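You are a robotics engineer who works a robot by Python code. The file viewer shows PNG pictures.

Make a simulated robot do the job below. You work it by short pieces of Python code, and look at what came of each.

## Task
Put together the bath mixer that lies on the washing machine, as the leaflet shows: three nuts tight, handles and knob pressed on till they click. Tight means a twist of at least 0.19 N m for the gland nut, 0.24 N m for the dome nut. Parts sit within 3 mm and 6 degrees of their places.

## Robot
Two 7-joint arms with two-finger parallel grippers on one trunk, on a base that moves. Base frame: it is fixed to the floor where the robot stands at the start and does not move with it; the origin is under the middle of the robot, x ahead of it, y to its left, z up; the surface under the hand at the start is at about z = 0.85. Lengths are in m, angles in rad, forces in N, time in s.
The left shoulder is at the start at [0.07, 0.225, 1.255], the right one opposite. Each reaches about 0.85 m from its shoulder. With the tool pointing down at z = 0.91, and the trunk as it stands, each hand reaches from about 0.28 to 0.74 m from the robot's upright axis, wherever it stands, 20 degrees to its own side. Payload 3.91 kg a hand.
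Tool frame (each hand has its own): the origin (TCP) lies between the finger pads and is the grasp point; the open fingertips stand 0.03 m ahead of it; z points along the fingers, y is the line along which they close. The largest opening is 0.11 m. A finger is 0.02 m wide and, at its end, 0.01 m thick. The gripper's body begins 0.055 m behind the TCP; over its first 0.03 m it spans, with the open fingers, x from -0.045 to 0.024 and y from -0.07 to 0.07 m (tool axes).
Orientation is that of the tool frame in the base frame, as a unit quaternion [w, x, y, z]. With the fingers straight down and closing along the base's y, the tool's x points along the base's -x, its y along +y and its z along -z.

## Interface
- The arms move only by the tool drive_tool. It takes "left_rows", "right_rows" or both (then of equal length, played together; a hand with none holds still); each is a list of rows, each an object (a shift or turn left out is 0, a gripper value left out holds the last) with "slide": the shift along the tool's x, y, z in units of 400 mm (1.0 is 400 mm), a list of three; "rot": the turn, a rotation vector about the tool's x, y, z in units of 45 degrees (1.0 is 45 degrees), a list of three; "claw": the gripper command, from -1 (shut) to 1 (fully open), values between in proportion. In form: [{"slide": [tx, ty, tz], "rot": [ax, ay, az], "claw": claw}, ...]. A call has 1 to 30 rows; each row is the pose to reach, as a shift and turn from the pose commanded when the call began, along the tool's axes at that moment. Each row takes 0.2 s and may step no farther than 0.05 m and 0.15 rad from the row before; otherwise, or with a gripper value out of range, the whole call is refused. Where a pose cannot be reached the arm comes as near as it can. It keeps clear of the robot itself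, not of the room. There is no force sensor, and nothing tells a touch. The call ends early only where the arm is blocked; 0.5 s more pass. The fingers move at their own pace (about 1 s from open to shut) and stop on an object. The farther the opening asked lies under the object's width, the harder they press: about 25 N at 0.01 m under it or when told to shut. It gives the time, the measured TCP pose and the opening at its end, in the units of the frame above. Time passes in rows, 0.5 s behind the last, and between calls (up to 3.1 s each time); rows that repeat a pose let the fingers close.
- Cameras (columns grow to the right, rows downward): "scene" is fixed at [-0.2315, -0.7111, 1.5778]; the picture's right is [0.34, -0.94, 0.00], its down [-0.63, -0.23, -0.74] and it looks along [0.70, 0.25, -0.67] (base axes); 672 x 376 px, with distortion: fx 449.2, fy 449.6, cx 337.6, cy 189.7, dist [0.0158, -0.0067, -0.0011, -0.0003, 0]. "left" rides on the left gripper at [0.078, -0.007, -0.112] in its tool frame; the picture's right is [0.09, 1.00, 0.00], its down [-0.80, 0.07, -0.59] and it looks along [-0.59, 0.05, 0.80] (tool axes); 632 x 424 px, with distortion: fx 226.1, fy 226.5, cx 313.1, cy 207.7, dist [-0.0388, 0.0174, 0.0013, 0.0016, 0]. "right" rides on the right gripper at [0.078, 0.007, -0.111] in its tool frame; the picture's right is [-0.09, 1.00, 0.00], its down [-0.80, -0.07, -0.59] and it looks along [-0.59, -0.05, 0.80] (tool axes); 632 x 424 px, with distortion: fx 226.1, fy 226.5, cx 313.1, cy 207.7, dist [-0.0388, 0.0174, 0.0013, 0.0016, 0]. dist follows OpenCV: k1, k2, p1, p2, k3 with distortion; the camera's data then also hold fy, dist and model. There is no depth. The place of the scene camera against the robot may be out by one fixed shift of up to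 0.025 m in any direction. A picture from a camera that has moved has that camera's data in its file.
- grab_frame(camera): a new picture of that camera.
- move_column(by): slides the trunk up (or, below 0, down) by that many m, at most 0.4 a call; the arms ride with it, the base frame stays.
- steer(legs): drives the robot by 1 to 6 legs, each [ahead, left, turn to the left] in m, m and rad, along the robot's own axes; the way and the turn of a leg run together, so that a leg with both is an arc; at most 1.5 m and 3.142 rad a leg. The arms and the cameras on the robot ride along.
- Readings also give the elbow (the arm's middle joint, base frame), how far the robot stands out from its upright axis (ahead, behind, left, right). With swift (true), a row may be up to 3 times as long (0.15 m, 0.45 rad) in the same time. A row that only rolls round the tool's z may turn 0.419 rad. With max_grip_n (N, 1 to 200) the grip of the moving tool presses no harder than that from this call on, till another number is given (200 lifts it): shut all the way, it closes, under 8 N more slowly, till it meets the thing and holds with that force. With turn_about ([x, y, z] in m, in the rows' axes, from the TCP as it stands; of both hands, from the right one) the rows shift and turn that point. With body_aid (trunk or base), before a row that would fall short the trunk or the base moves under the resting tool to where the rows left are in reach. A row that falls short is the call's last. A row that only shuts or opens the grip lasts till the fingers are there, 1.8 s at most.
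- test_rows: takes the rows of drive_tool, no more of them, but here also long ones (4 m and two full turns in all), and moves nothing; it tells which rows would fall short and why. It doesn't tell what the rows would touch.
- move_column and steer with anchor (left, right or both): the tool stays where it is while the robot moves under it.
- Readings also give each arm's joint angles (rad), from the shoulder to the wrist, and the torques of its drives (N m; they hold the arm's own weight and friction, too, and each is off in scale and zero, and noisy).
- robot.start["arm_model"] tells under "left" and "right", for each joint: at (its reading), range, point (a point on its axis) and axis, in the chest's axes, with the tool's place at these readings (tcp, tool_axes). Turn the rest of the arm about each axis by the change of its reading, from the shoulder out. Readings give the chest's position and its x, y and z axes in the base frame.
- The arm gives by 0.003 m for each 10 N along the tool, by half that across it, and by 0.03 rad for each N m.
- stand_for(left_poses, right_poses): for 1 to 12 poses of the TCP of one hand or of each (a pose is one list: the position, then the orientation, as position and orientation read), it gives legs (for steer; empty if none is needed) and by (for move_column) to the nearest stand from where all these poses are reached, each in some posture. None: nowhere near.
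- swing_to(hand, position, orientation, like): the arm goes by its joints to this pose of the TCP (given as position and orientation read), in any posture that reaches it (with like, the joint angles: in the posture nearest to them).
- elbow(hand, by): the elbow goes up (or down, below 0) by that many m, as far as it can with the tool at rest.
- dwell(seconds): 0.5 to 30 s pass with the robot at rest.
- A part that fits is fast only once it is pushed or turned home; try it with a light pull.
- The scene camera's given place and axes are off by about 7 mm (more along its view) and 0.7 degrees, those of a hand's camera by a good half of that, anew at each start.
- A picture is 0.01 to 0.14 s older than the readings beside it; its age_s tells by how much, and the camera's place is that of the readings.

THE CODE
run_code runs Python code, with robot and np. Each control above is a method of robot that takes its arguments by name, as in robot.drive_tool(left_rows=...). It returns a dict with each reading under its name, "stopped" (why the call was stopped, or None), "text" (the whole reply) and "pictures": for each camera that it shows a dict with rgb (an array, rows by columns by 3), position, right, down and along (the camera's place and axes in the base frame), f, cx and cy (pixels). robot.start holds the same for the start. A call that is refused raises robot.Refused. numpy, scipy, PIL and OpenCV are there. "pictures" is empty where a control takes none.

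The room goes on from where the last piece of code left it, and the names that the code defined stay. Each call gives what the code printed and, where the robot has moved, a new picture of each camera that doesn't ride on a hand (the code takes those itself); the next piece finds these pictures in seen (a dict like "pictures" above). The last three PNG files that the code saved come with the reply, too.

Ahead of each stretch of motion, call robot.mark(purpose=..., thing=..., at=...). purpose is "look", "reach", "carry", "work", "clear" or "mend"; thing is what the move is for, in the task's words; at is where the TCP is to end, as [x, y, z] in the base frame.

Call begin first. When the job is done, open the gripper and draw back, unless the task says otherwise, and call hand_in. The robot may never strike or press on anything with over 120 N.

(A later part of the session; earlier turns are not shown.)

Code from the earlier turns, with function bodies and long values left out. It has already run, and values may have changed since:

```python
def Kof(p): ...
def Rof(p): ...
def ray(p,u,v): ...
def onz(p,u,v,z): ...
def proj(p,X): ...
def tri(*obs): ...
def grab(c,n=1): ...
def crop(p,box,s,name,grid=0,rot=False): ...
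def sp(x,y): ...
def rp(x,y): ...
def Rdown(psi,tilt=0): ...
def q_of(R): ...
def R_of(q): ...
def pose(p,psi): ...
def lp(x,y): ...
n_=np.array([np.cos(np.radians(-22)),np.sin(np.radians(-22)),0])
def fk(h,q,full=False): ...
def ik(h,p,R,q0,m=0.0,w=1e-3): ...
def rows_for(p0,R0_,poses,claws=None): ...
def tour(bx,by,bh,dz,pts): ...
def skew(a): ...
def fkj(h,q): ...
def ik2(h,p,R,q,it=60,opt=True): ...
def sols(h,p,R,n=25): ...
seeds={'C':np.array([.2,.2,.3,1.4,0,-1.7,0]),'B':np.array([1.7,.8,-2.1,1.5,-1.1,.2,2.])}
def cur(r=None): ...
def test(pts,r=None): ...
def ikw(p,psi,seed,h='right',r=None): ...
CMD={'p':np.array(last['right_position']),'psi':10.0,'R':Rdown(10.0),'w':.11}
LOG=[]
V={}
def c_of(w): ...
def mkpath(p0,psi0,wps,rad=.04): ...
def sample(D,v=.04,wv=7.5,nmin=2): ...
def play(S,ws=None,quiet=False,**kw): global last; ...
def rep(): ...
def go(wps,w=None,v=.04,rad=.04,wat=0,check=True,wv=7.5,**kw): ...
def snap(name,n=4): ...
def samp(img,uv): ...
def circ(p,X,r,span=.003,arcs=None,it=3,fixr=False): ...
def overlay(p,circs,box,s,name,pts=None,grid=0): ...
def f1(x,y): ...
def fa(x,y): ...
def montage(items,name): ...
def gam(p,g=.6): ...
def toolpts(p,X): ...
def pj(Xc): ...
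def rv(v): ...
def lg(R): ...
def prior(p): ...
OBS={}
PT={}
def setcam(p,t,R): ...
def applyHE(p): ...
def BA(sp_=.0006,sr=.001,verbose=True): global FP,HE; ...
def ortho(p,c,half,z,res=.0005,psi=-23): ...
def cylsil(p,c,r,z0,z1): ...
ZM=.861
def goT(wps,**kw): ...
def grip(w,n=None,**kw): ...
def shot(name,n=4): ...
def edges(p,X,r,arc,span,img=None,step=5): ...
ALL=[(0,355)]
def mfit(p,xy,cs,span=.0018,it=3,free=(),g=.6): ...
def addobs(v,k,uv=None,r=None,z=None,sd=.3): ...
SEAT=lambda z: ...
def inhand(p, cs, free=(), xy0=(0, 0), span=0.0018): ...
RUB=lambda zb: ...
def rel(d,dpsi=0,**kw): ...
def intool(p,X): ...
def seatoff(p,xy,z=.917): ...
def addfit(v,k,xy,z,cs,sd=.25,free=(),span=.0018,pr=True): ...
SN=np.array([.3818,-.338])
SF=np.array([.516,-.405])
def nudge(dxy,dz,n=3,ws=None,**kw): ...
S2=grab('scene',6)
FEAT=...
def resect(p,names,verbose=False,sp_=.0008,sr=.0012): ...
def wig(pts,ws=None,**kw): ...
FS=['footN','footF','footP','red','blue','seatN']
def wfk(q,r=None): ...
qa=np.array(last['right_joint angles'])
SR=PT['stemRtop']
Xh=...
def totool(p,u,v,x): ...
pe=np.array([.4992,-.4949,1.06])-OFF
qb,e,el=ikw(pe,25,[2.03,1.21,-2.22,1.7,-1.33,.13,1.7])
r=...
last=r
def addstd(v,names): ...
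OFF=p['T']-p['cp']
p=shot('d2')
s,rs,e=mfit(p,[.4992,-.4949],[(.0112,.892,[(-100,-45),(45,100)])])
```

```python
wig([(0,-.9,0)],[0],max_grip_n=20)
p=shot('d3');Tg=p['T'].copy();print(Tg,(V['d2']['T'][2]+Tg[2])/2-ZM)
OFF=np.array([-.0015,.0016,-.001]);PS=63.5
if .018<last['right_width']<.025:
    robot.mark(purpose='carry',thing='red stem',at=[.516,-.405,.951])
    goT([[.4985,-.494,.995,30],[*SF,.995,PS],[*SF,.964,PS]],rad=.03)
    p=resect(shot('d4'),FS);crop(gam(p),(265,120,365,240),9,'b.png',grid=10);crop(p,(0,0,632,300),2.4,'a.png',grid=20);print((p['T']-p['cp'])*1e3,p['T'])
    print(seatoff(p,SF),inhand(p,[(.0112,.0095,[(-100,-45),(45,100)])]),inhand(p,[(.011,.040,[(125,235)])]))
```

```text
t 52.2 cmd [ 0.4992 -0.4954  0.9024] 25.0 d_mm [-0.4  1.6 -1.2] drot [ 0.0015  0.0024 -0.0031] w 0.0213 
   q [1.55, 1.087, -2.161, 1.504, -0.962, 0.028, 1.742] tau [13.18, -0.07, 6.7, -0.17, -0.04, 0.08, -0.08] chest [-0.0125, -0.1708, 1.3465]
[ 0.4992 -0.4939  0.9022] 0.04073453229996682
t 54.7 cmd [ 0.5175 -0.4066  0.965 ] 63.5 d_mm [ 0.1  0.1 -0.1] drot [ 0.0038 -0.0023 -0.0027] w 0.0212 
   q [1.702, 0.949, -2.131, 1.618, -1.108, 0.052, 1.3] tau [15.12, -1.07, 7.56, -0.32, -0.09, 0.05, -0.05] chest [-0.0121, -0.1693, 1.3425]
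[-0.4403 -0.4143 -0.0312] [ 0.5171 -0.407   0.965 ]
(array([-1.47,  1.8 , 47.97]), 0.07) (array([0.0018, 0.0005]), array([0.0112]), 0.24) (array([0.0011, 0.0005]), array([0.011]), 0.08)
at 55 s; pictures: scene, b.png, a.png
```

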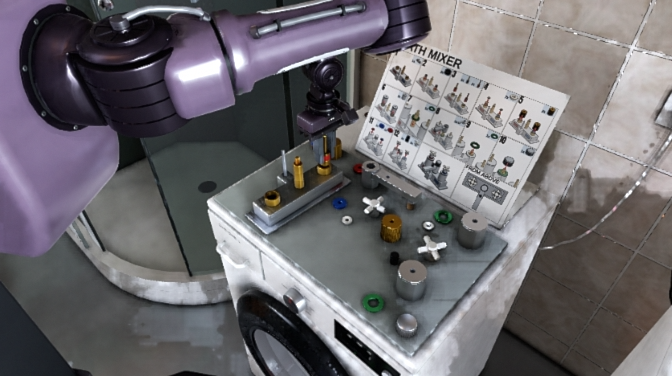

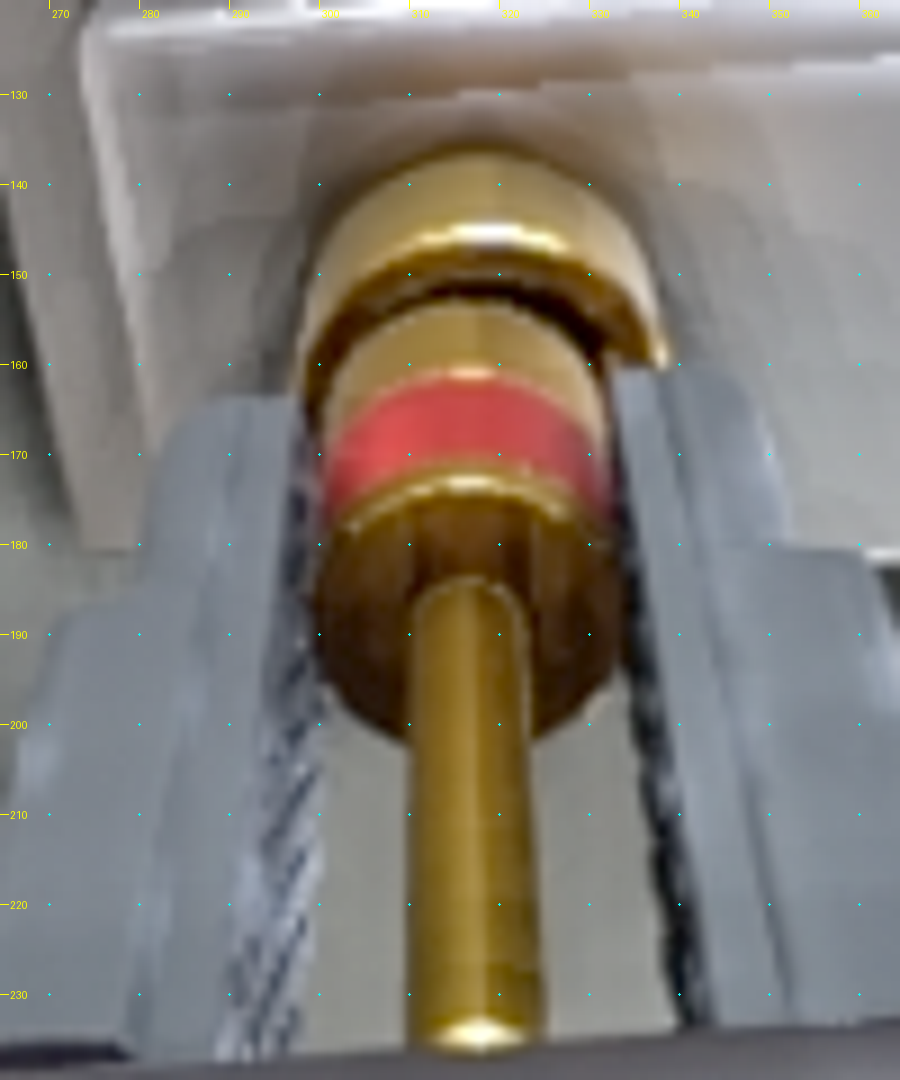

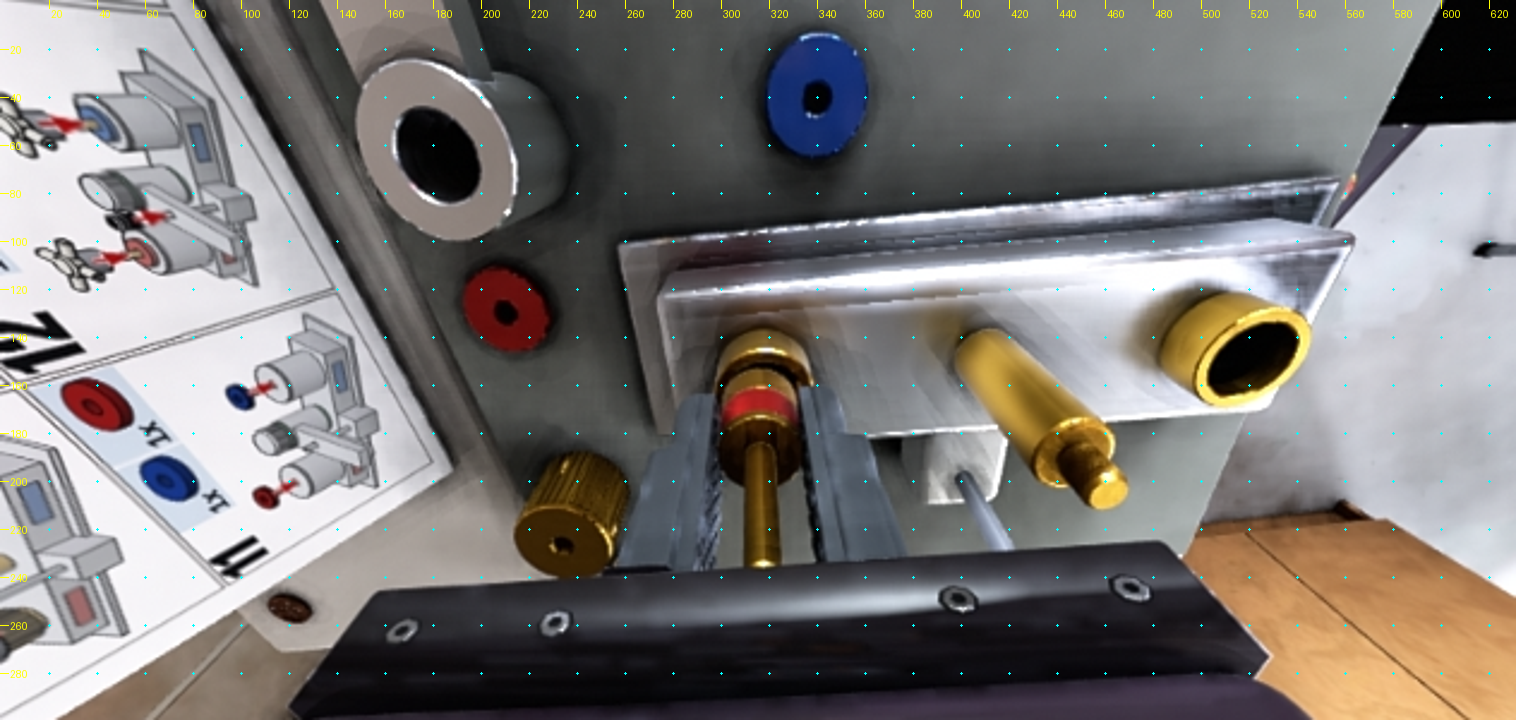

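```python
nudge([-2.3,1.35],-.0047,n=2)
p=resect(shot('d5'),FS);crop(gam(p),(275,125,355,210),11,'b.png',grid=10);print((p['T']-p['cp'])*1e3,p['T'])
STB=lambda zb:[(.011,zb,[(125,235)])]
print(seatoff(p,SF),inhand(p,STB(.0407)))
```

```text
t 55.8 cmd [ 0.5173 -0.4039  0.9603] 63.5 d_mm [ 0.2  0.  -0.8] drot [ 0.0028 -0.0006 -0.0027] w 0.0212 
   q [1.688, 0.939, -2.129, 1.611, -1.1, 0.047, 1.304] tau [15.56, -0.48, 7.66, -0.14, 0.02, 0.07, -0.08] chest [-0.0118, -0.1689, 1.3425]
[-0.1663  0.5629 -0.1276] [ 0.5172 -0.4034  0.9602]
(array([ 1.53,  0.33, 43.17]), 0.06) (array([0.0009, 0.0003]), array([0.011]), 0.11)
at 56 s; pictures: scene, b.png
```

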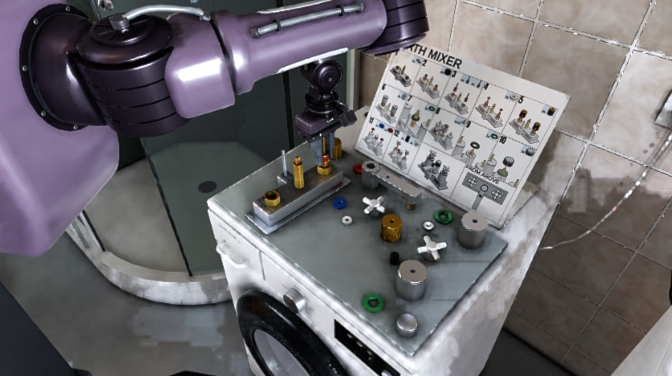

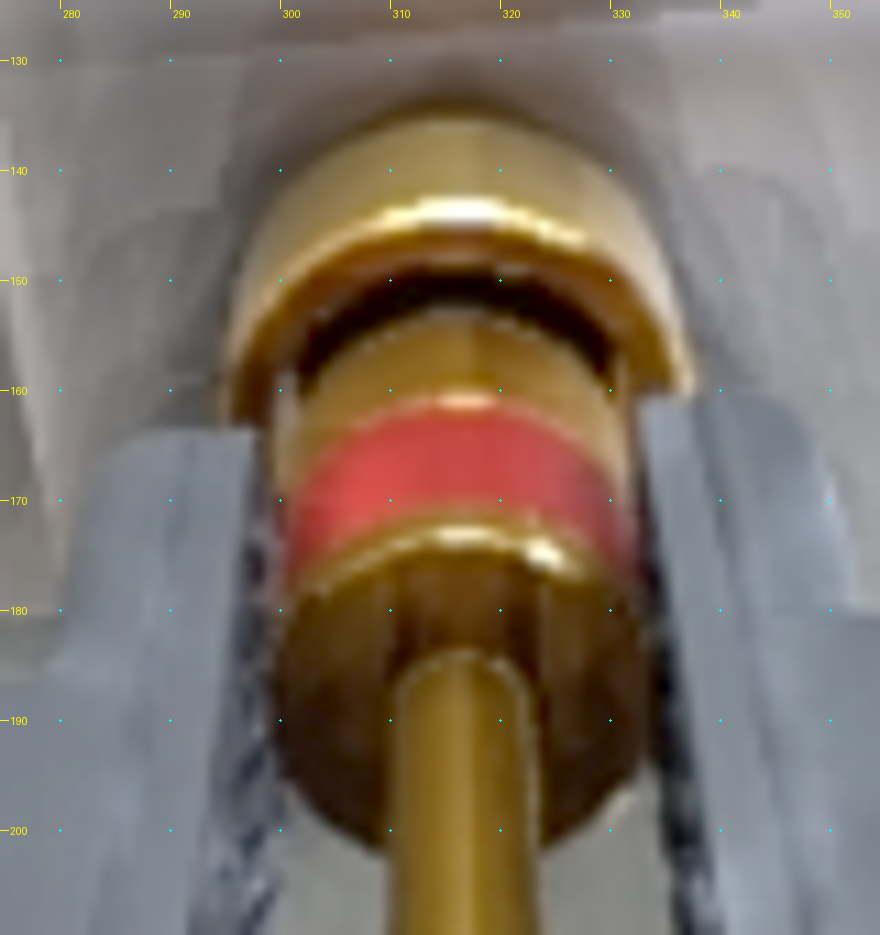

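```python
wig([(.85,0,-.5),(.85,0,-2.5),(.85,0,-4.5),(.85,0,-7),(.85,0,-9.4)])
p=resect(shot('d6'),FS);crop(gam(p),(275,125,355,210),11,'b.png',grid=10);print((p['T']-p['cp'])*1e3,p['T'])
print(seatoff(p,SF))
```

```text
t 56.9 cmd [ 0.5169 -0.4047  0.9509] 63.5 d_mm [ 0.3 -0.3  0.7] drot [ 0.0028 -0.0006 -0.0027] w 0.0212 
   q [1.669, 0.934, -2.131, 1.599, -1.082, 0.042, 1.299] tau [14.74, -1.02, 7.41, -0.11, 0.08, 0.02, -0.05] chest [-0.0121, -0.169, 1.3425]
[-0.1666 -0.015   1.5229] [ 0.5168 -0.4047  0.9524]
(array([ 0.2 ,  0.51, 35.42]), 0.07)
at 57 s; pictures: scene, b.png
```

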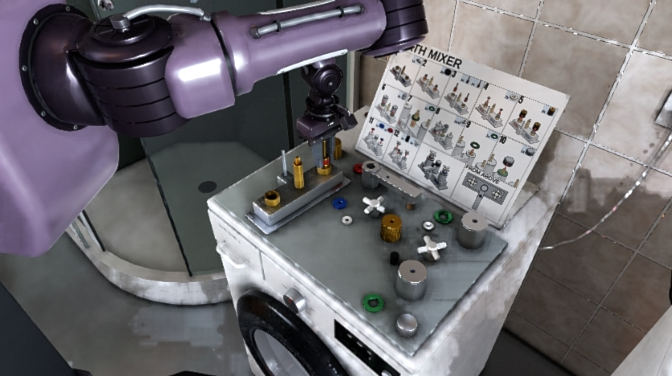

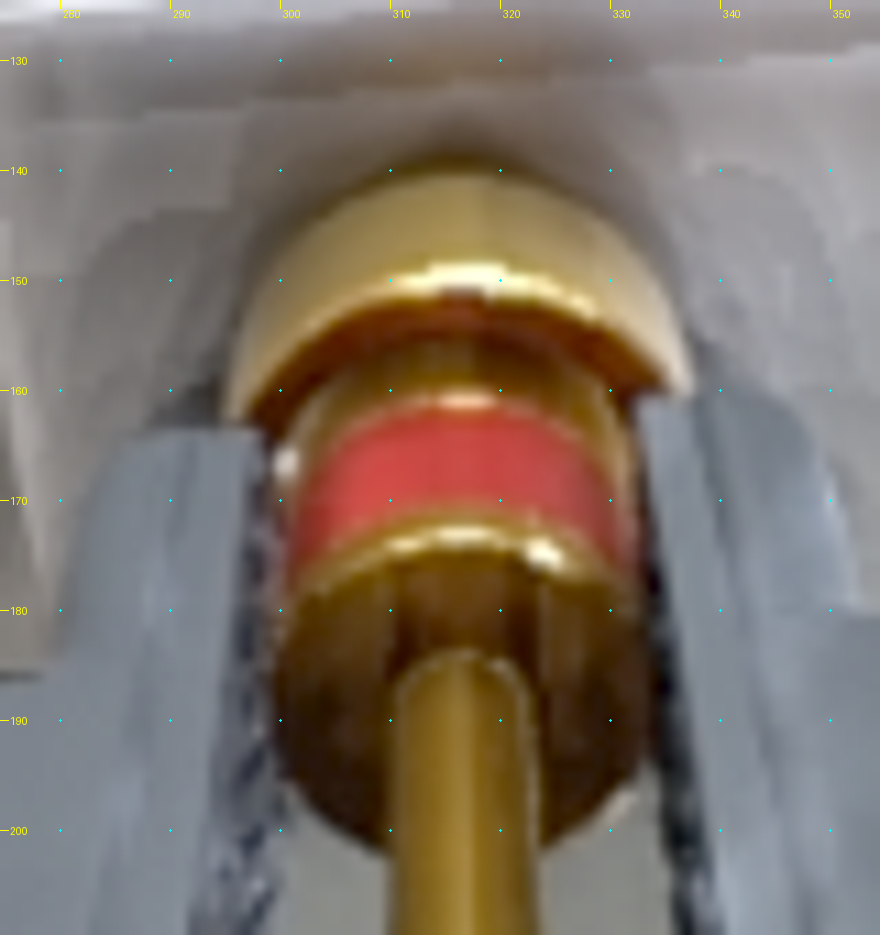

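```python
SB,e=tri((V['b2'],*fa(325,590)),(V['b1'],*fa(433,580)),(V['R1'],*f1(1030,1160)));print(SB,e)
SBb,e=tri((V['b2'],155.2,221),(V['b1'],185,233.5),(V['R1'],*f1(1014,1112)));print(SBb,e)
robot.mark(purpose='clear',thing='red stem',at=[.516,-.405,1.04])
c=CMD['p'].copy();play(np.array([[*(c+[0,0,.0005]),PS]]*2),[.036]*2,quiet=True)
robot.mark(purpose='reach',thing='blue stem',at=[*SBb[:2],.902])
OFF=np.array([-.0003,0,0.])
goT([[*SF,1.045,PS],[*SBb[:2],1.045,PS],[*SBb[:2],1.0,PS]],rad=.018)
p=shot('e1');crop(p,(0,0,632,300),2.4,'a.png',grid=20);crop(gam(p),(265,100,365,200),9,'b.png',grid=10);print((p['T']-p['cp'])*1e3,p['T'])
```

```text
[ 0.641  -0.3328  0.9238] [0.0103, 0.0145, 0.0044]
[ 0.6461 -0.3305  0.884 ] [0.0001, 0.0008, 0.001]
t 60.4 cmd [ 0.6464 -0.3305  1.    ] 63.5 d_mm [1.  0.4 0.2] drot [0.0045 0.0004 0.    ] w 0.0365 
   q [1.634, 0.438, -2.091, 0.901, -1.201, 0.344, 1.154] tau [21.17, 0.57, 5.58, -2.01, 0.01, -0.11, 0.02] chest [-0.0111, -0.1686, 1.3455]
[0.4392 0.4997 0.8786] [ 0.6468 -0.33    1.0009]
at 60 s; pictures: scene, a.png, b.png
```

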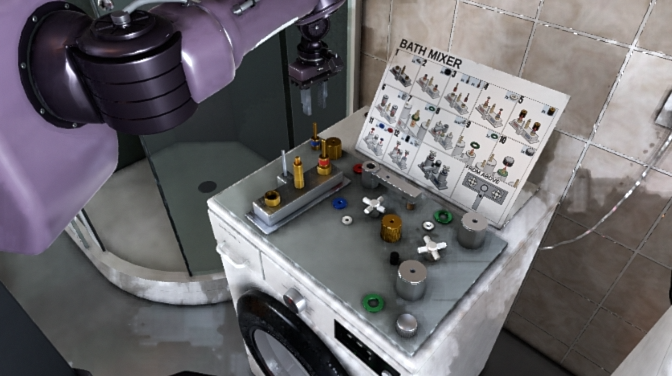

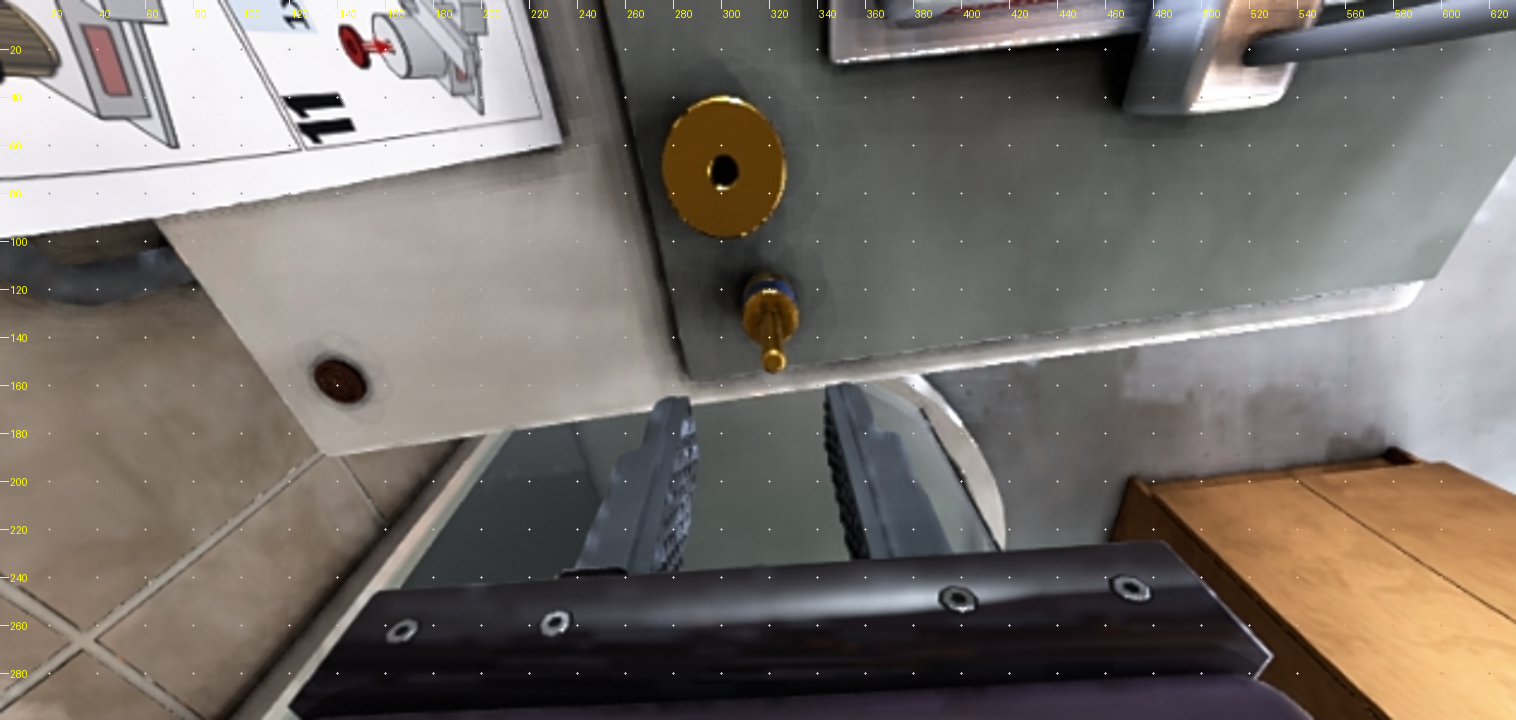

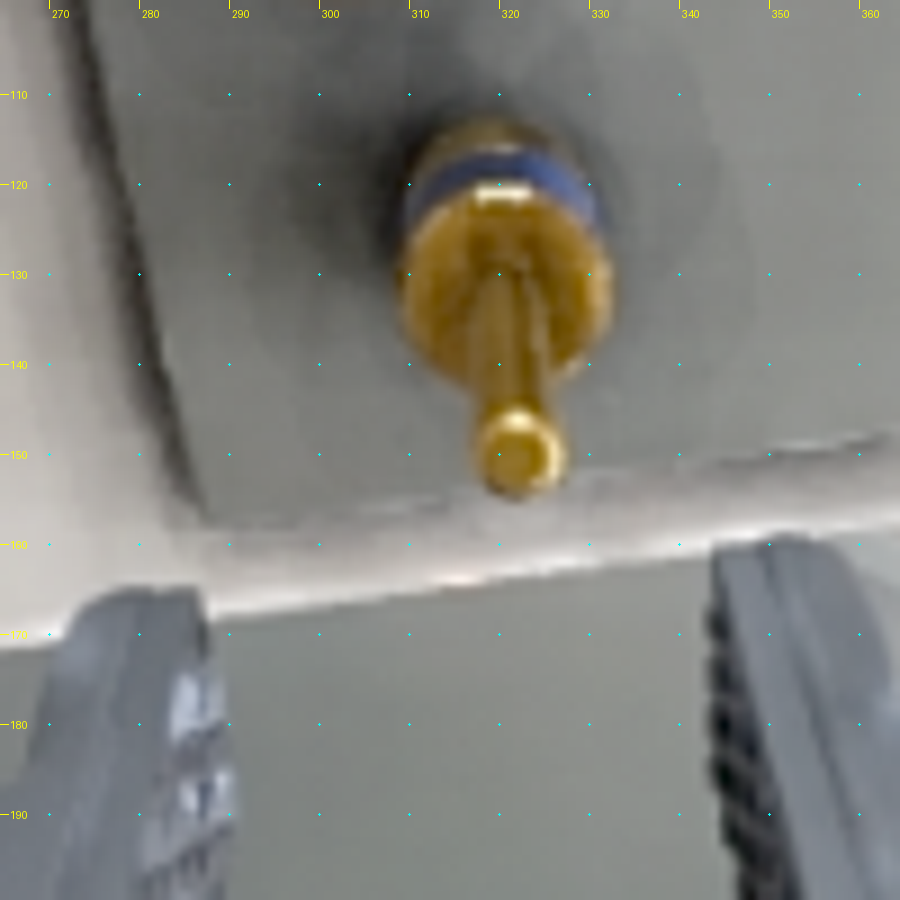

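```python
a=onz(p,321.9,150.3,.9367);s,rs,e=mfit(p,onz(p,320.8,131.8,.892),[(.0112,.892,[(-110,-35),(35,110)])]);print(a,s,e)
g,rs,e=mfit(p,PT['glandB'],[(.02,.902,ALL)],free=(0,));print('glandB',g,rs,e)
s=(s+a[:2])/2;d=s-p['T'][:2]
go([[CMD['p'][0]+d[0],CMD['p'][1]+d[1],.97,PS],[CMD['p'][0]+d[0],CMD['p'][1]+d[1],.902,PS]],v=.03,rad=.01)
p2=shot('e2');o,_,e=mfit(p2,s,[(.0112,.892,[(-100,-45),(45,100)])]);o=intool(p2,[*o,.88]);print(o,p2['T'])
wig([(0,float(np.clip(o[1]*1e3,-2,2)),0)],[0],max_grip_n=20)
p3=shot('e3');ZB2=(p2['T'][2]+p3['T'][2])/2-ZM;print(ZB2)
if .018<last['right_width']<.025:
    robot.mark(purpose='carry',thing='blue stem',at=[*SN,.951])
    goT([[*s,1.045,PS],[*SN,1.045,PS],[*SN,.964,PS]],rad=.04)
    FN=['footN','footP','red','blue','footF']
    p=resect(shot('e4'),FN);crop(gam(p),(265,120,365,240),9,'b.png',grid=10);crop(p,(0,0,632,300),2.4,'a.png',grid=20);print((p['T']-p['cp'])*1e3,p['T'])
    print(seatoff(p,SN),inhand(p,STB(ZB2)))
```

```text
[ 0.6401 -0.3308  0.9367] [ 0.6396 -0.3308] 0.1
glandB [ 0.627 -0.385] [0.0201] 0.14
t 62.7 cmd [ 0.6394 -0.3313  0.902 ] 63.5 d_mm [-0.6  0.2  0.6] drot [ 0.0017  0.0011 -0.001 ] w 0.0365 
   q [1.421, 0.356, -2.101, 0.719, -1.052, 0.323, 1.129] tau [21.33, 1.26, 4.2, -1.81, 0.0, -0.08, 0.02] chest [-0.011, -0.1683, 1.3455]
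[ 0.0017 -0.0012  0.0228] [ 0.6396 -0.3312  0.9028]
t 63.8 cmd [ 0.6404 -0.3318  0.902 ] 63.5 d_mm [0.5 0.5 0.6] drot [-0.0004  0.0045 -0.001 ] w 0.0218 
   q [1.419, 0.346, -2.108, 0.7, -1.058, 0.332, 1.122] tau [20.82, -0.17, 4.12, -2.06, 0.14, 0.05, -0.03] chest [-0.0112, -0.1683, 1.3455]
0.041995008018308244
t 67.7 cmd [ 0.3821 -0.338   0.964 ] 63.5 d_mm [ 0.1  1.5 -0.3] drot [-0.0021  0.0034  0.    ] w 0.0 
   q [1.651, 1.002, -2.105, 2.105, -1.141, -0.195, 1.688] tau [11.59, -0.75, 6.69, 1.82, -0.14, 0.09, 0.03] chest [-0.0124, -0.1706, 1.345]
[ 0.6411  0.3233 -0.0432] [ 0.3827 -0.3377  0.964 ]
(array([-0.01,  0.62, 46.96]), 0.03) (array([ 0.0011, -0.0027]), array([0.011]), 0.33)
at 68 s; pictures: scene, b.png, a.png
```

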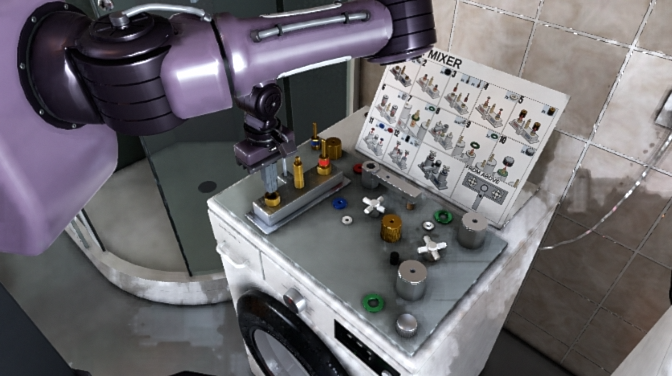

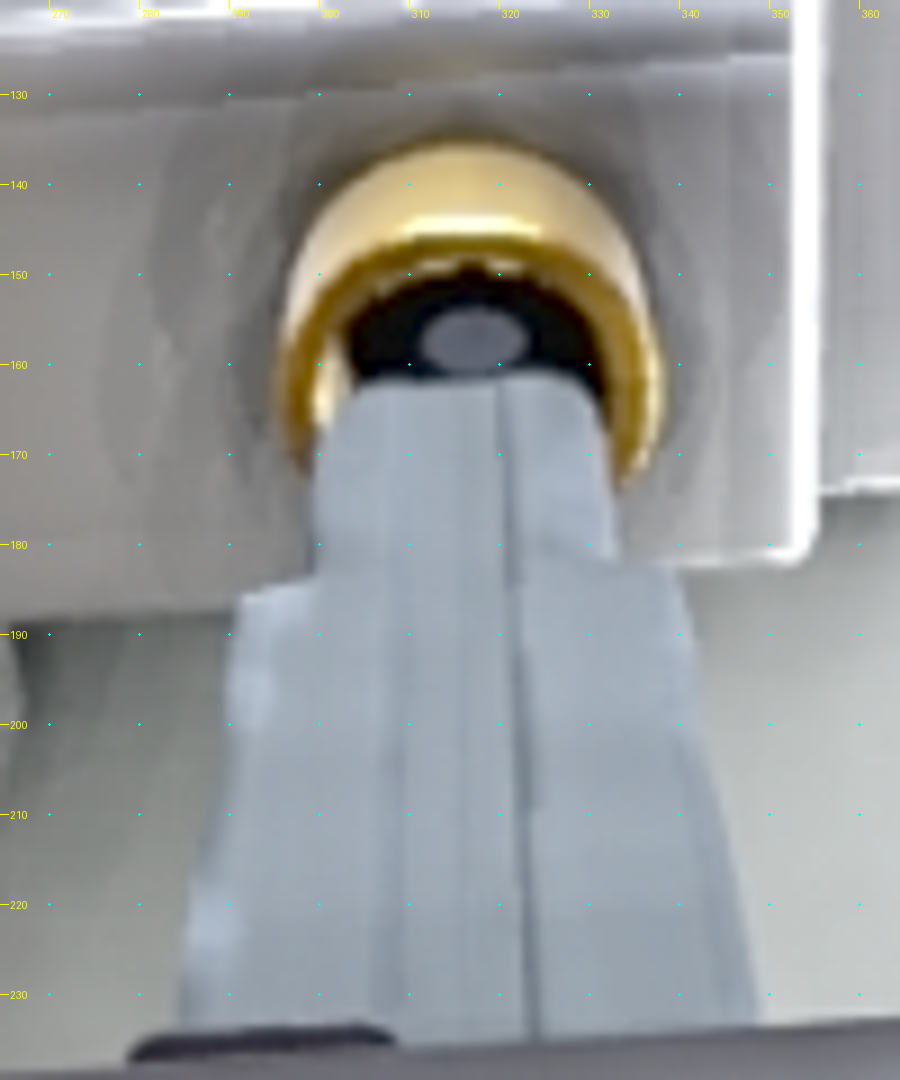

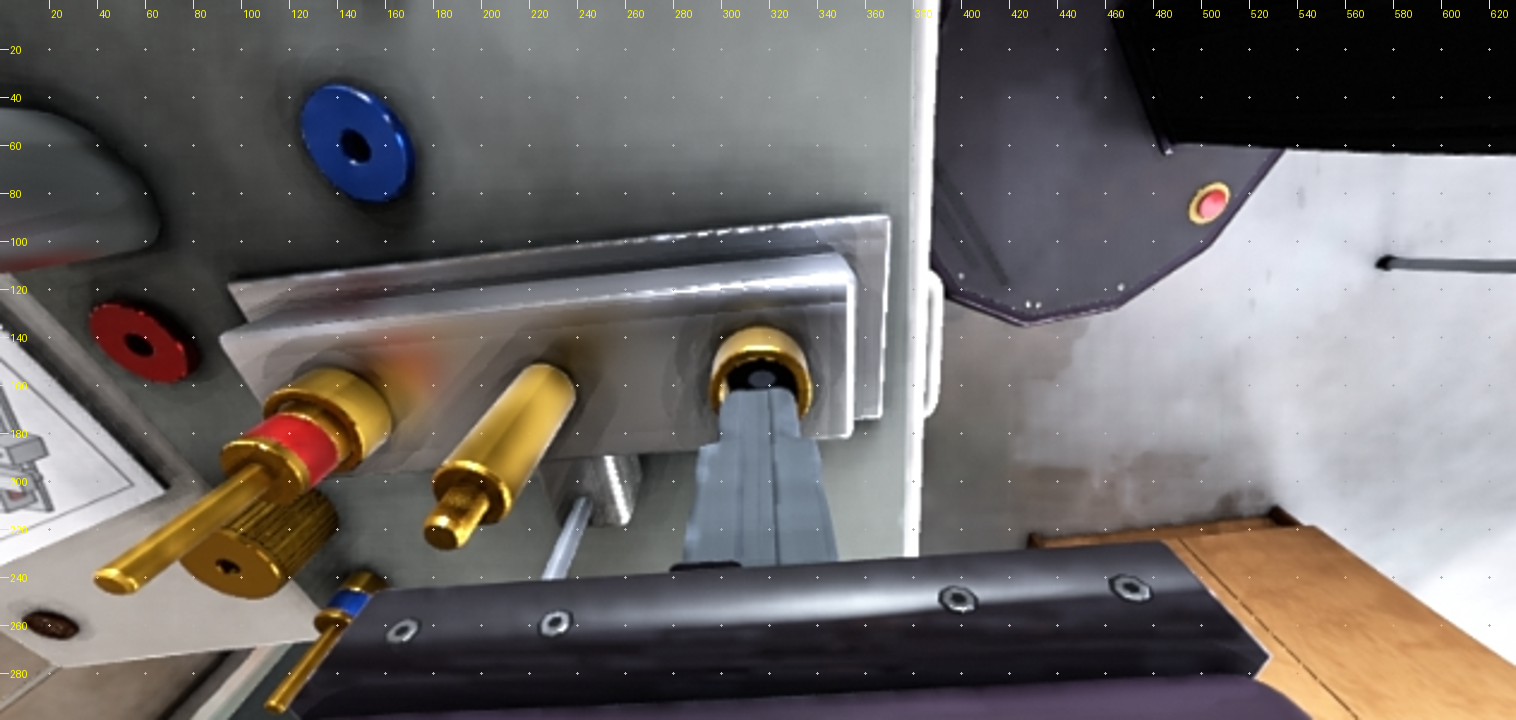

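```python
montage([(gam(V['e2']),(270,130,360,240),7),(gam(V['e3']),(270,130,360,240),7)],'a.png')
overlay(gam(V['e4']),[([*s,.861],.011),([*s,.892],.011),([*s,.9367],.004)],(90,215,180,305),10,'b.png')
S3=grab('scene',6);montage([(gam(S2),(295,110,355,170),10),(gam(S3),(295,110,355,170),10)],'c.png')
print(LOG[-2][2]['text'])
```

```text
time_s: 63.8
left_position: [0.4893, -0.0968, 1.2885]
left_orientation: [-0.001, -0.088, 0.996, 0.0]
left_width: 0.1101
left_joint angles: [2.295, -0.031, -2.002, 1.208, -1.459, 0.826, 2.693]
left_joint torques: [17.39, 1.86, 4.24, -6.63, -0.1, -0.01, -0.01]
left_elbow: [0.2412, 0.0793, 1.5393]
right_position: [0.6409, -0.3313, 0.9026]
right_orientation: [-0.002, -0.526, 0.851, 0.001]
right_width: 0.0218
right_joint angles: [1.419, 0.346, -2.108, 0.7, -1.058, 0.332, 1.122]
right_joint torques: [20.82, -0.17, 4.12, -2.06, 0.14, 0.05, -0.03]
right_elbow: [0.3837, -0.4113, 1.29]
right joints allow a turn about the tool's z of: [2.269, -4.363]
trunk travel left (down, up): [-0.84, 0.1]
robot x, y, heading: [-0.0186, -0.1643, 0.174]
stands out: [0.679, 0.265, 0.285, 0.387]
chest position: [-0.0112, -0.1683, 1.3455]
chest axes: [[0.9845, 0.1751, -0.0049], [-0.1751, 0.9845, 0.0013], [0.005, -0.0004, 1.0]]
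at 68 s; pictures: a.png, b.png, c.png
```

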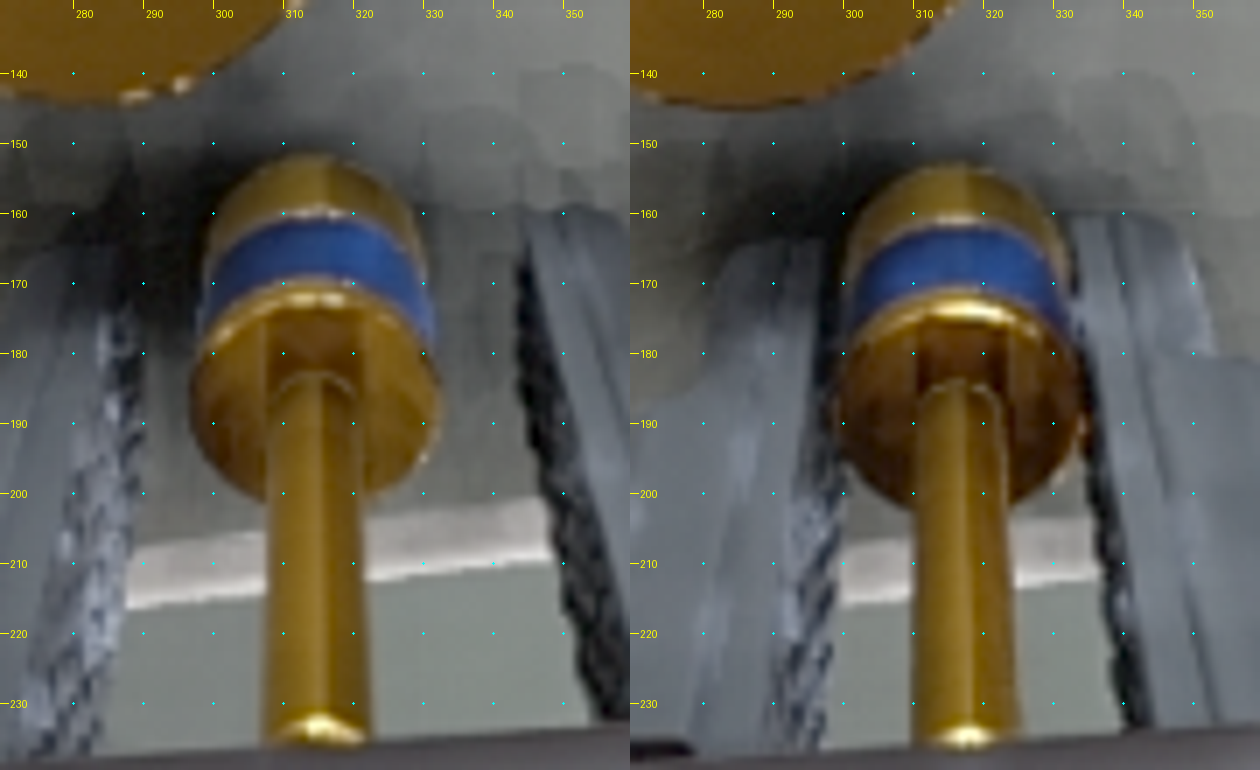

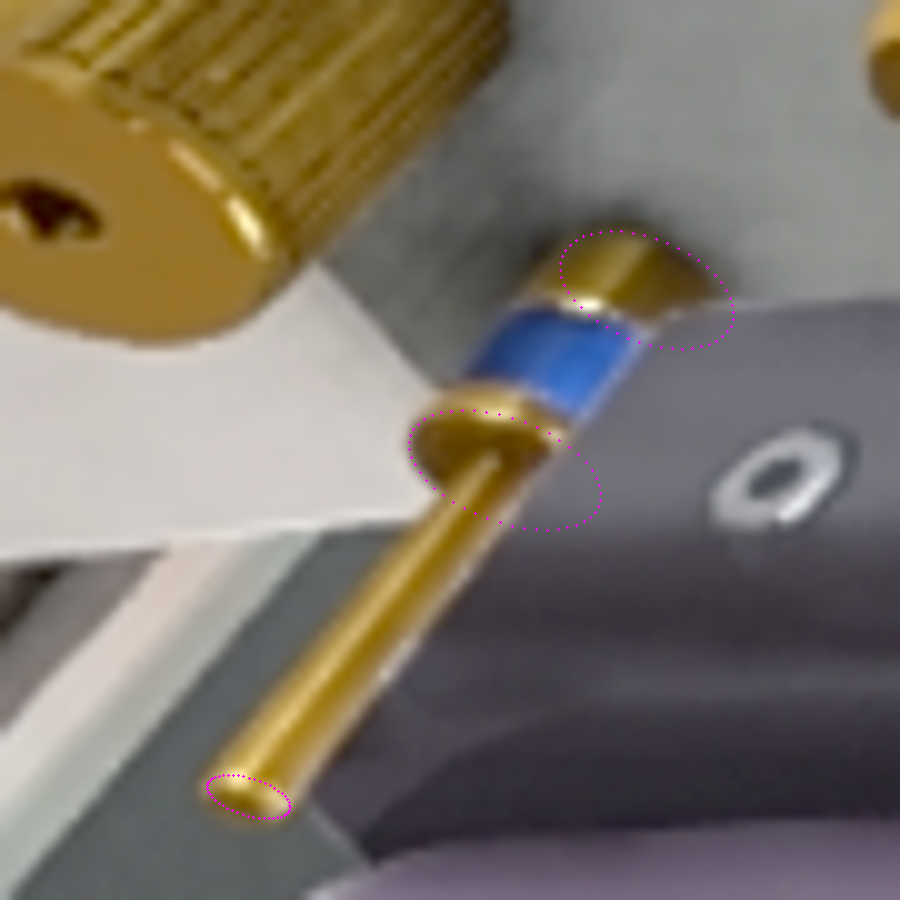

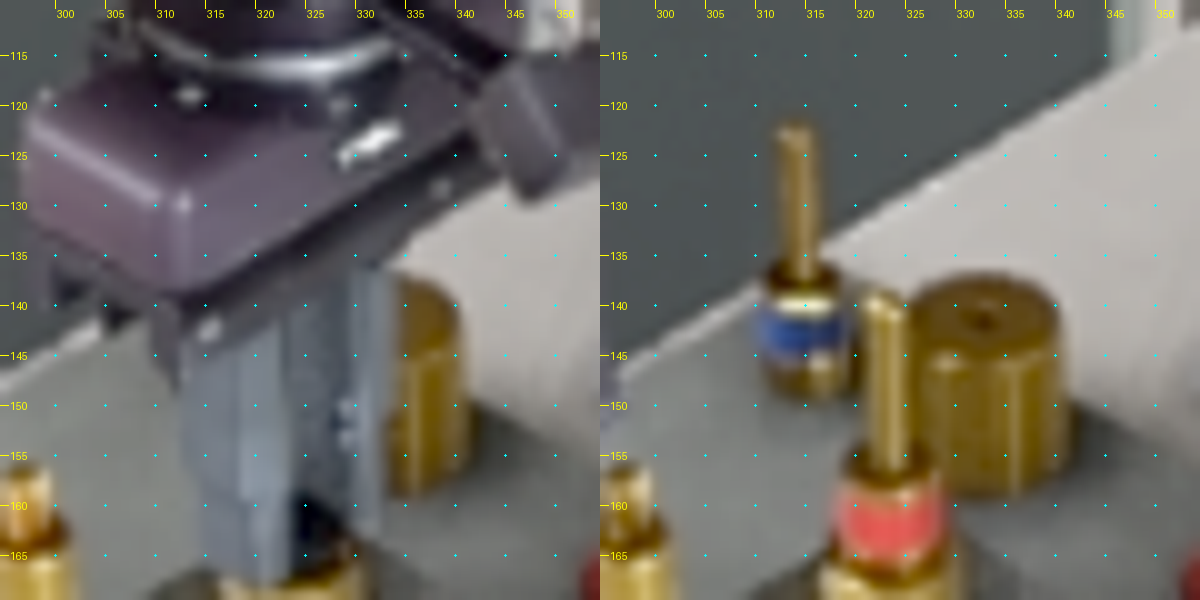

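```python
SBL=s.copy()
robot.mark(purpose='mend',thing='blue stem',at=[*SBL,.902])
goT([[*SN,1.03,PS],[SBL[0],SBL[1],1.03,PS],[SBL[0],SBL[1],.97,PS]],w=.036,rad=.03,wat=1)
p=shot('e5');a=onz(p,*proj(p,[*SBL,.9367])[0],.9367);s,rs,e=mfit(p,SBL,[(.0112,.892,[(-110,-40),(40,110)])]);print(s,e,intool(p,[*s,.88]))
crop(gam(p),(265,110,365,210),7,'a.png',grid=10)
```

```text
t 71.3 cmd [ 0.6401 -0.3308  0.97  ] 63.5 d_mm [-0.8 -0.2  0.9] drot [0.0006 0.0028 0.    ] w 0.0357 
   q [1.587, 0.443, -2.094, 0.906, -1.157, 0.319, 1.166] tau [20.79, 0.73, 5.09, -1.9, 0.01, -0.02, -0.06] chest [-0.0107, -0.1682, 1.3427]
[ 0.6403 -0.3324] 0.17 [ 0.0003 -0.0013  0.0903]
at 71 s; pictures: scene, a.png
```

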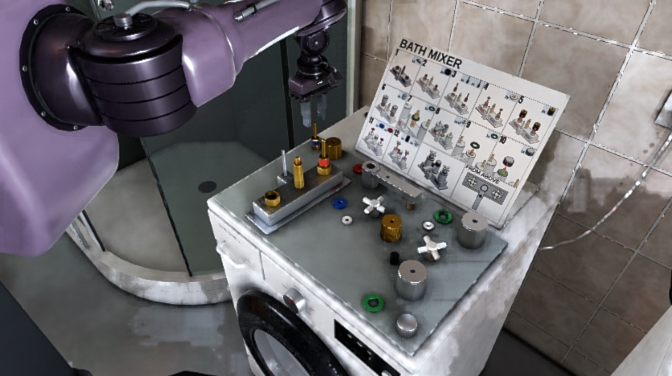

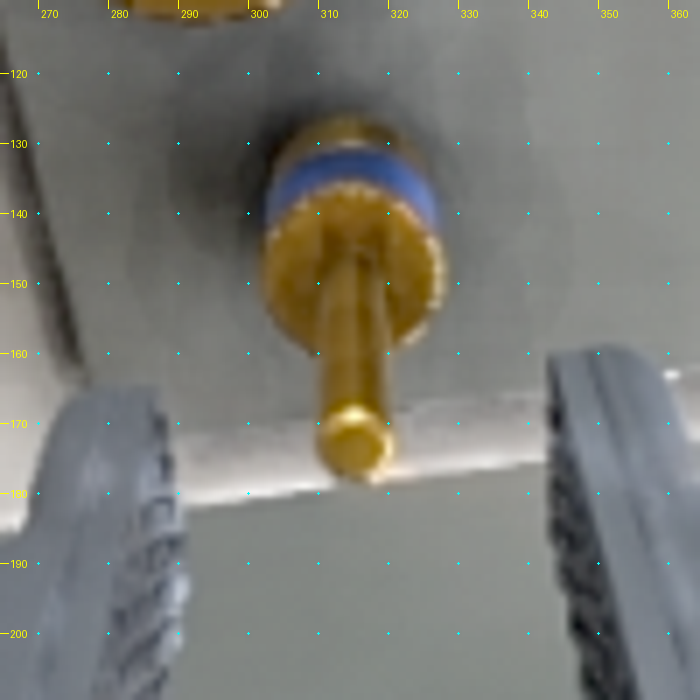

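```python
d=s-p['T'][:2]
go([[CMD['p'][0]+d[0],CMD['p'][1]+d[1],.9015,PS]],v=.03)
def close(n):
    c=np.r_[CMD['p'],CMD['psi']];return play(np.array([c,c,c]),[0,0,0],max_grip_n=n)
close(20)
p3=shot('e6');ZB2=p3['T'][2]-ZM;print(ZB2)
robot.mark(purpose='carry',thing='blue stem',at=[*SN,.951])
if .018<last['right_width']<.0216:
    goT([[*s,1.045,PS],[*SN,1.045,PS],[*SN,.964,PS]],rad=.04)
    p=resect(shot('e7'),['footN','footP','red','blue']);crop(gam(p),(265,120,365,240),9,'b.png',grid=10);print((p['T']-p['cp'])*1e3,p['T'])
    print(seatoff(p,SN),inhand(p,STB(ZB2)))
```

```text
t 72.7 cmd [ 0.6409 -0.3316  0.9015] 63.5 d_mm [ 0.1 -0.8 -0.4] drot [-0.0015  0.0062  0.    ] w 0.0357 
   q [1.436, 0.346, -2.157, 0.721, -1.03, 0.365, 1.154] tau [22.19, 1.02, 4.19, -2.19, -0.05, -0.08, 0.02] chest [-0.0115, -0.1681, 1.344]
t 74.3 cmd [ 0.6409 -0.3316  0.9015] 63.5 d_mm [ 0.4 -1.   1.3] drot [-0.0006 -0.0028  0.0017] w 0.0215 
   q [1.438, 0.349, -2.155, 0.724, -1.028, 0.358, 1.154] tau [21.36, 1.28, 3.68, -2.73, 0.03, -0.06, -0.06] chest [-0.012, -0.1679, 1.344]
0.04171225196497397
t 78.1 cmd [ 0.3821 -0.338   0.964 ] 63.5 d_mm [0.1 0.1 1.4] drot [-0.0006 -0.0028  0.    ] w 0.0215 
   q [1.665, 1.004, -2.115, 2.114, -1.141, -0.195, 1.693] tau [12.53, -0.77, 6.87, 1.8, -0.11, 0.08, 0.01] chest [-0.0122, -0.1704, 1.3446]
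[-0.2045  0.0517  1.1336] [ 0.3819 -0.3379  0.9651]
(array([-0.46,  0.17, 48.13]), 0.04) (array([-0.0004,  0.0002]), array([0.011]), 0.13)
at 78 s; pictures: scene, b.png
```

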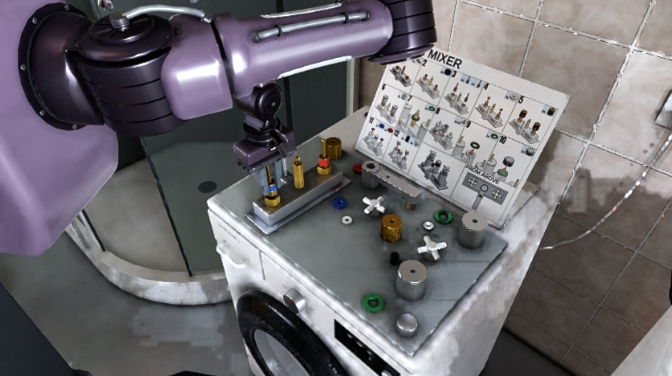

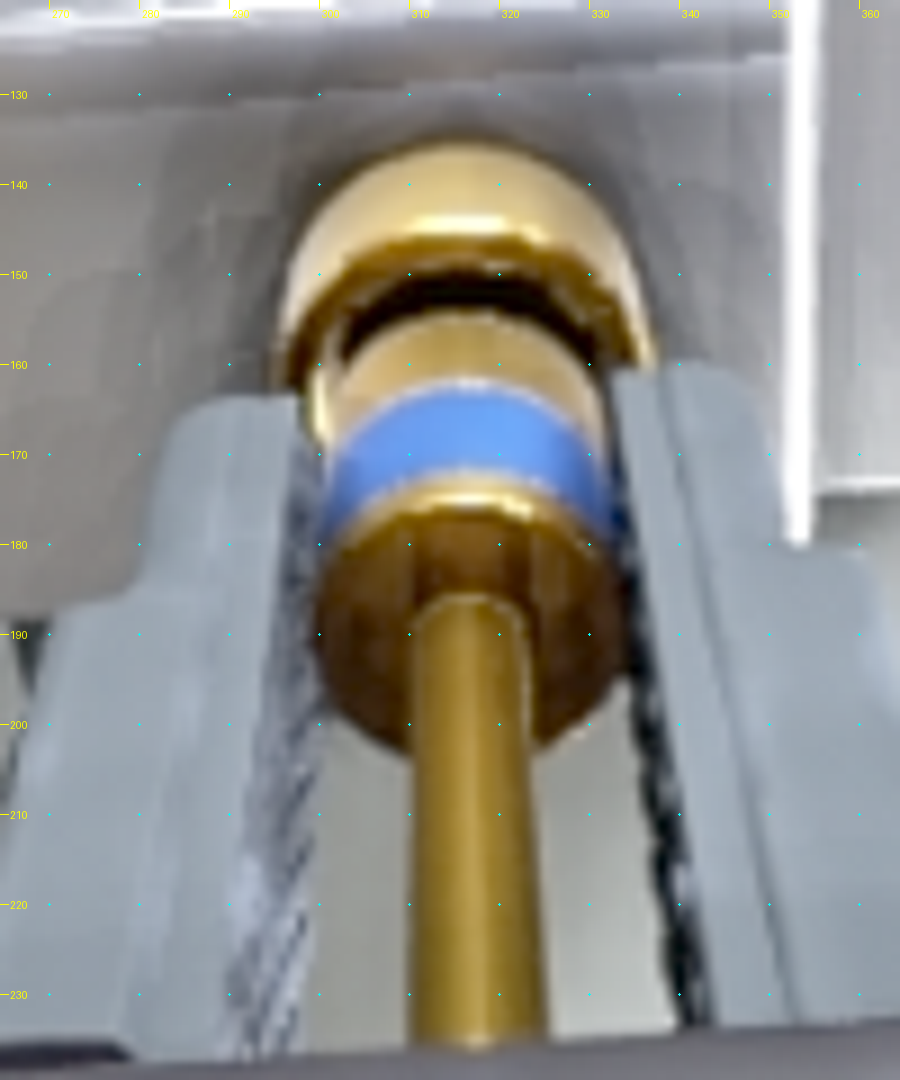

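```python
wig([(0,0,-2),(0,0,-5),(0,0,-8),(0,0,-11),(0,0,-14)])
FN=['footN','footP','red','blue']
p=resect(shot('e8'),FN);crop(gam(p),(275,125,355,210),9,'b.png',grid=10);print((p['T']-p['cp'])*1e3,p['T'])
print(seatoff(p,SN))
```

```text
t 79.3 cmd [ 0.3821 -0.338   0.95  ] 63.5 d_mm [-0.9  0.9  1.9] drot [-0.0017 -0.0011  0.0017] w 0.0215 
   q [1.632, 0.99, -2.124, 2.087, -1.112, -0.215, 1.676] tau [11.0, 0.19, 5.96, 1.17, 0.23, -0.19, -0.03] chest [-0.0125, -0.1705, 1.3447]
[-0.4961  0.0436  2.3223] [ 0.3816 -0.338   0.9523]
(array([-0.64, -0.07, 35.32]), 0.08)
at 79 s; pictures: scene, b.png
```

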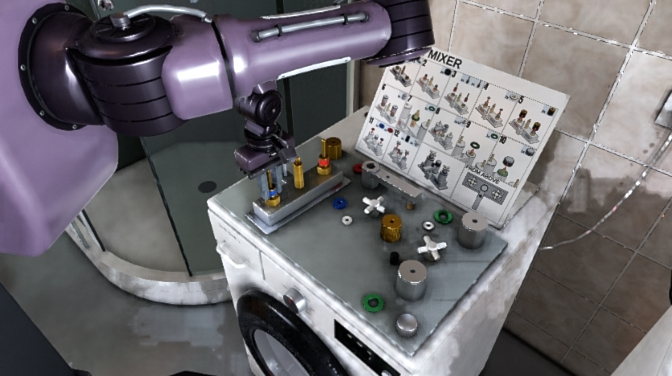

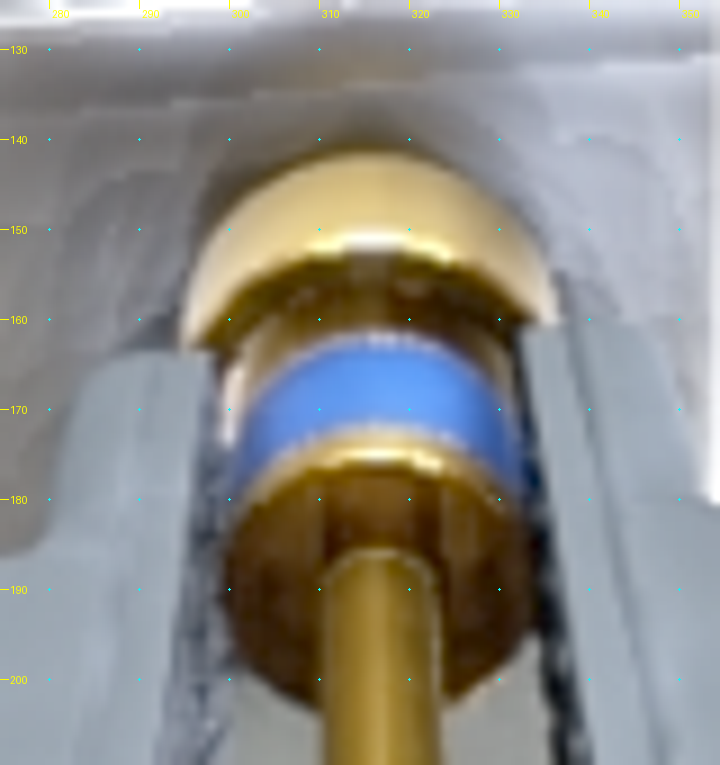

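```python
robot.mark(purpose='clear',thing='blue stem',at=[*SN,1.045])
c=CMD['p'].copy();play(np.array([[*(c+[0,0,.001]),PS]]*2),[.034]*2,quiet=True)
OFF=np.array([-.0002,0,.0005])
goT([[*SN,1.045,PS]])
p=resect(shot('f0'),FN);crop(p,(100,90,360,230),5.5,'a.png',grid=10)
robot.mark(purpose='reach',thing='white washer',at=[*PT['washA'][:2],.892])
goT([[.405,-.46,1.03,80],[*PT['washA'][:2],.97,85],[*PT['washA'][:2],.925,85]],rad=.04)
p=shot('f1');crop(gam(p),(265,115,365,205),10,'b.png',grid=10);crop(p,(0,0,632,300),2.4,'c.png',grid=20);print((p['T']-p['cp'])*1e3,p['T'])
```

```text
t 81.7 cmd [ 0.382  -0.338   1.0445] 63.5 d_mm [ 0.1 -1.   0.7] drot [ 0.0028 -0.0006  0.0017] w 0.0337 
   q [1.848, 1.072, -2.016, 2.236, -1.332, -0.023, 1.772] tau [10.99, -2.07, 6.64, 0.36, -0.08, -0.03, -0.02] chest [-0.0124, -0.1705, 1.3445]
t 84.0 cmd [ 0.4181 -0.4957  0.9245] 85.0 d_mm [ 1.3 -0.4 -1.1] drot [ 0.0031  0.0055 -0.0033] w 0.0337 
   q [1.606, 1.349, -2.15, 1.843, -1.04, -0.133, 0.723] tau [9.49, -0.49, 6.75, 1.42, 0.02, -0.09, -0.01] chest [-0.0118, -0.1698, 1.3437]
[ 1.8283 -0.9043 -0.8575] [ 0.4199 -0.4966  0.9236]
at 84 s; pictures: scene, a.png, b.png, c.png
```

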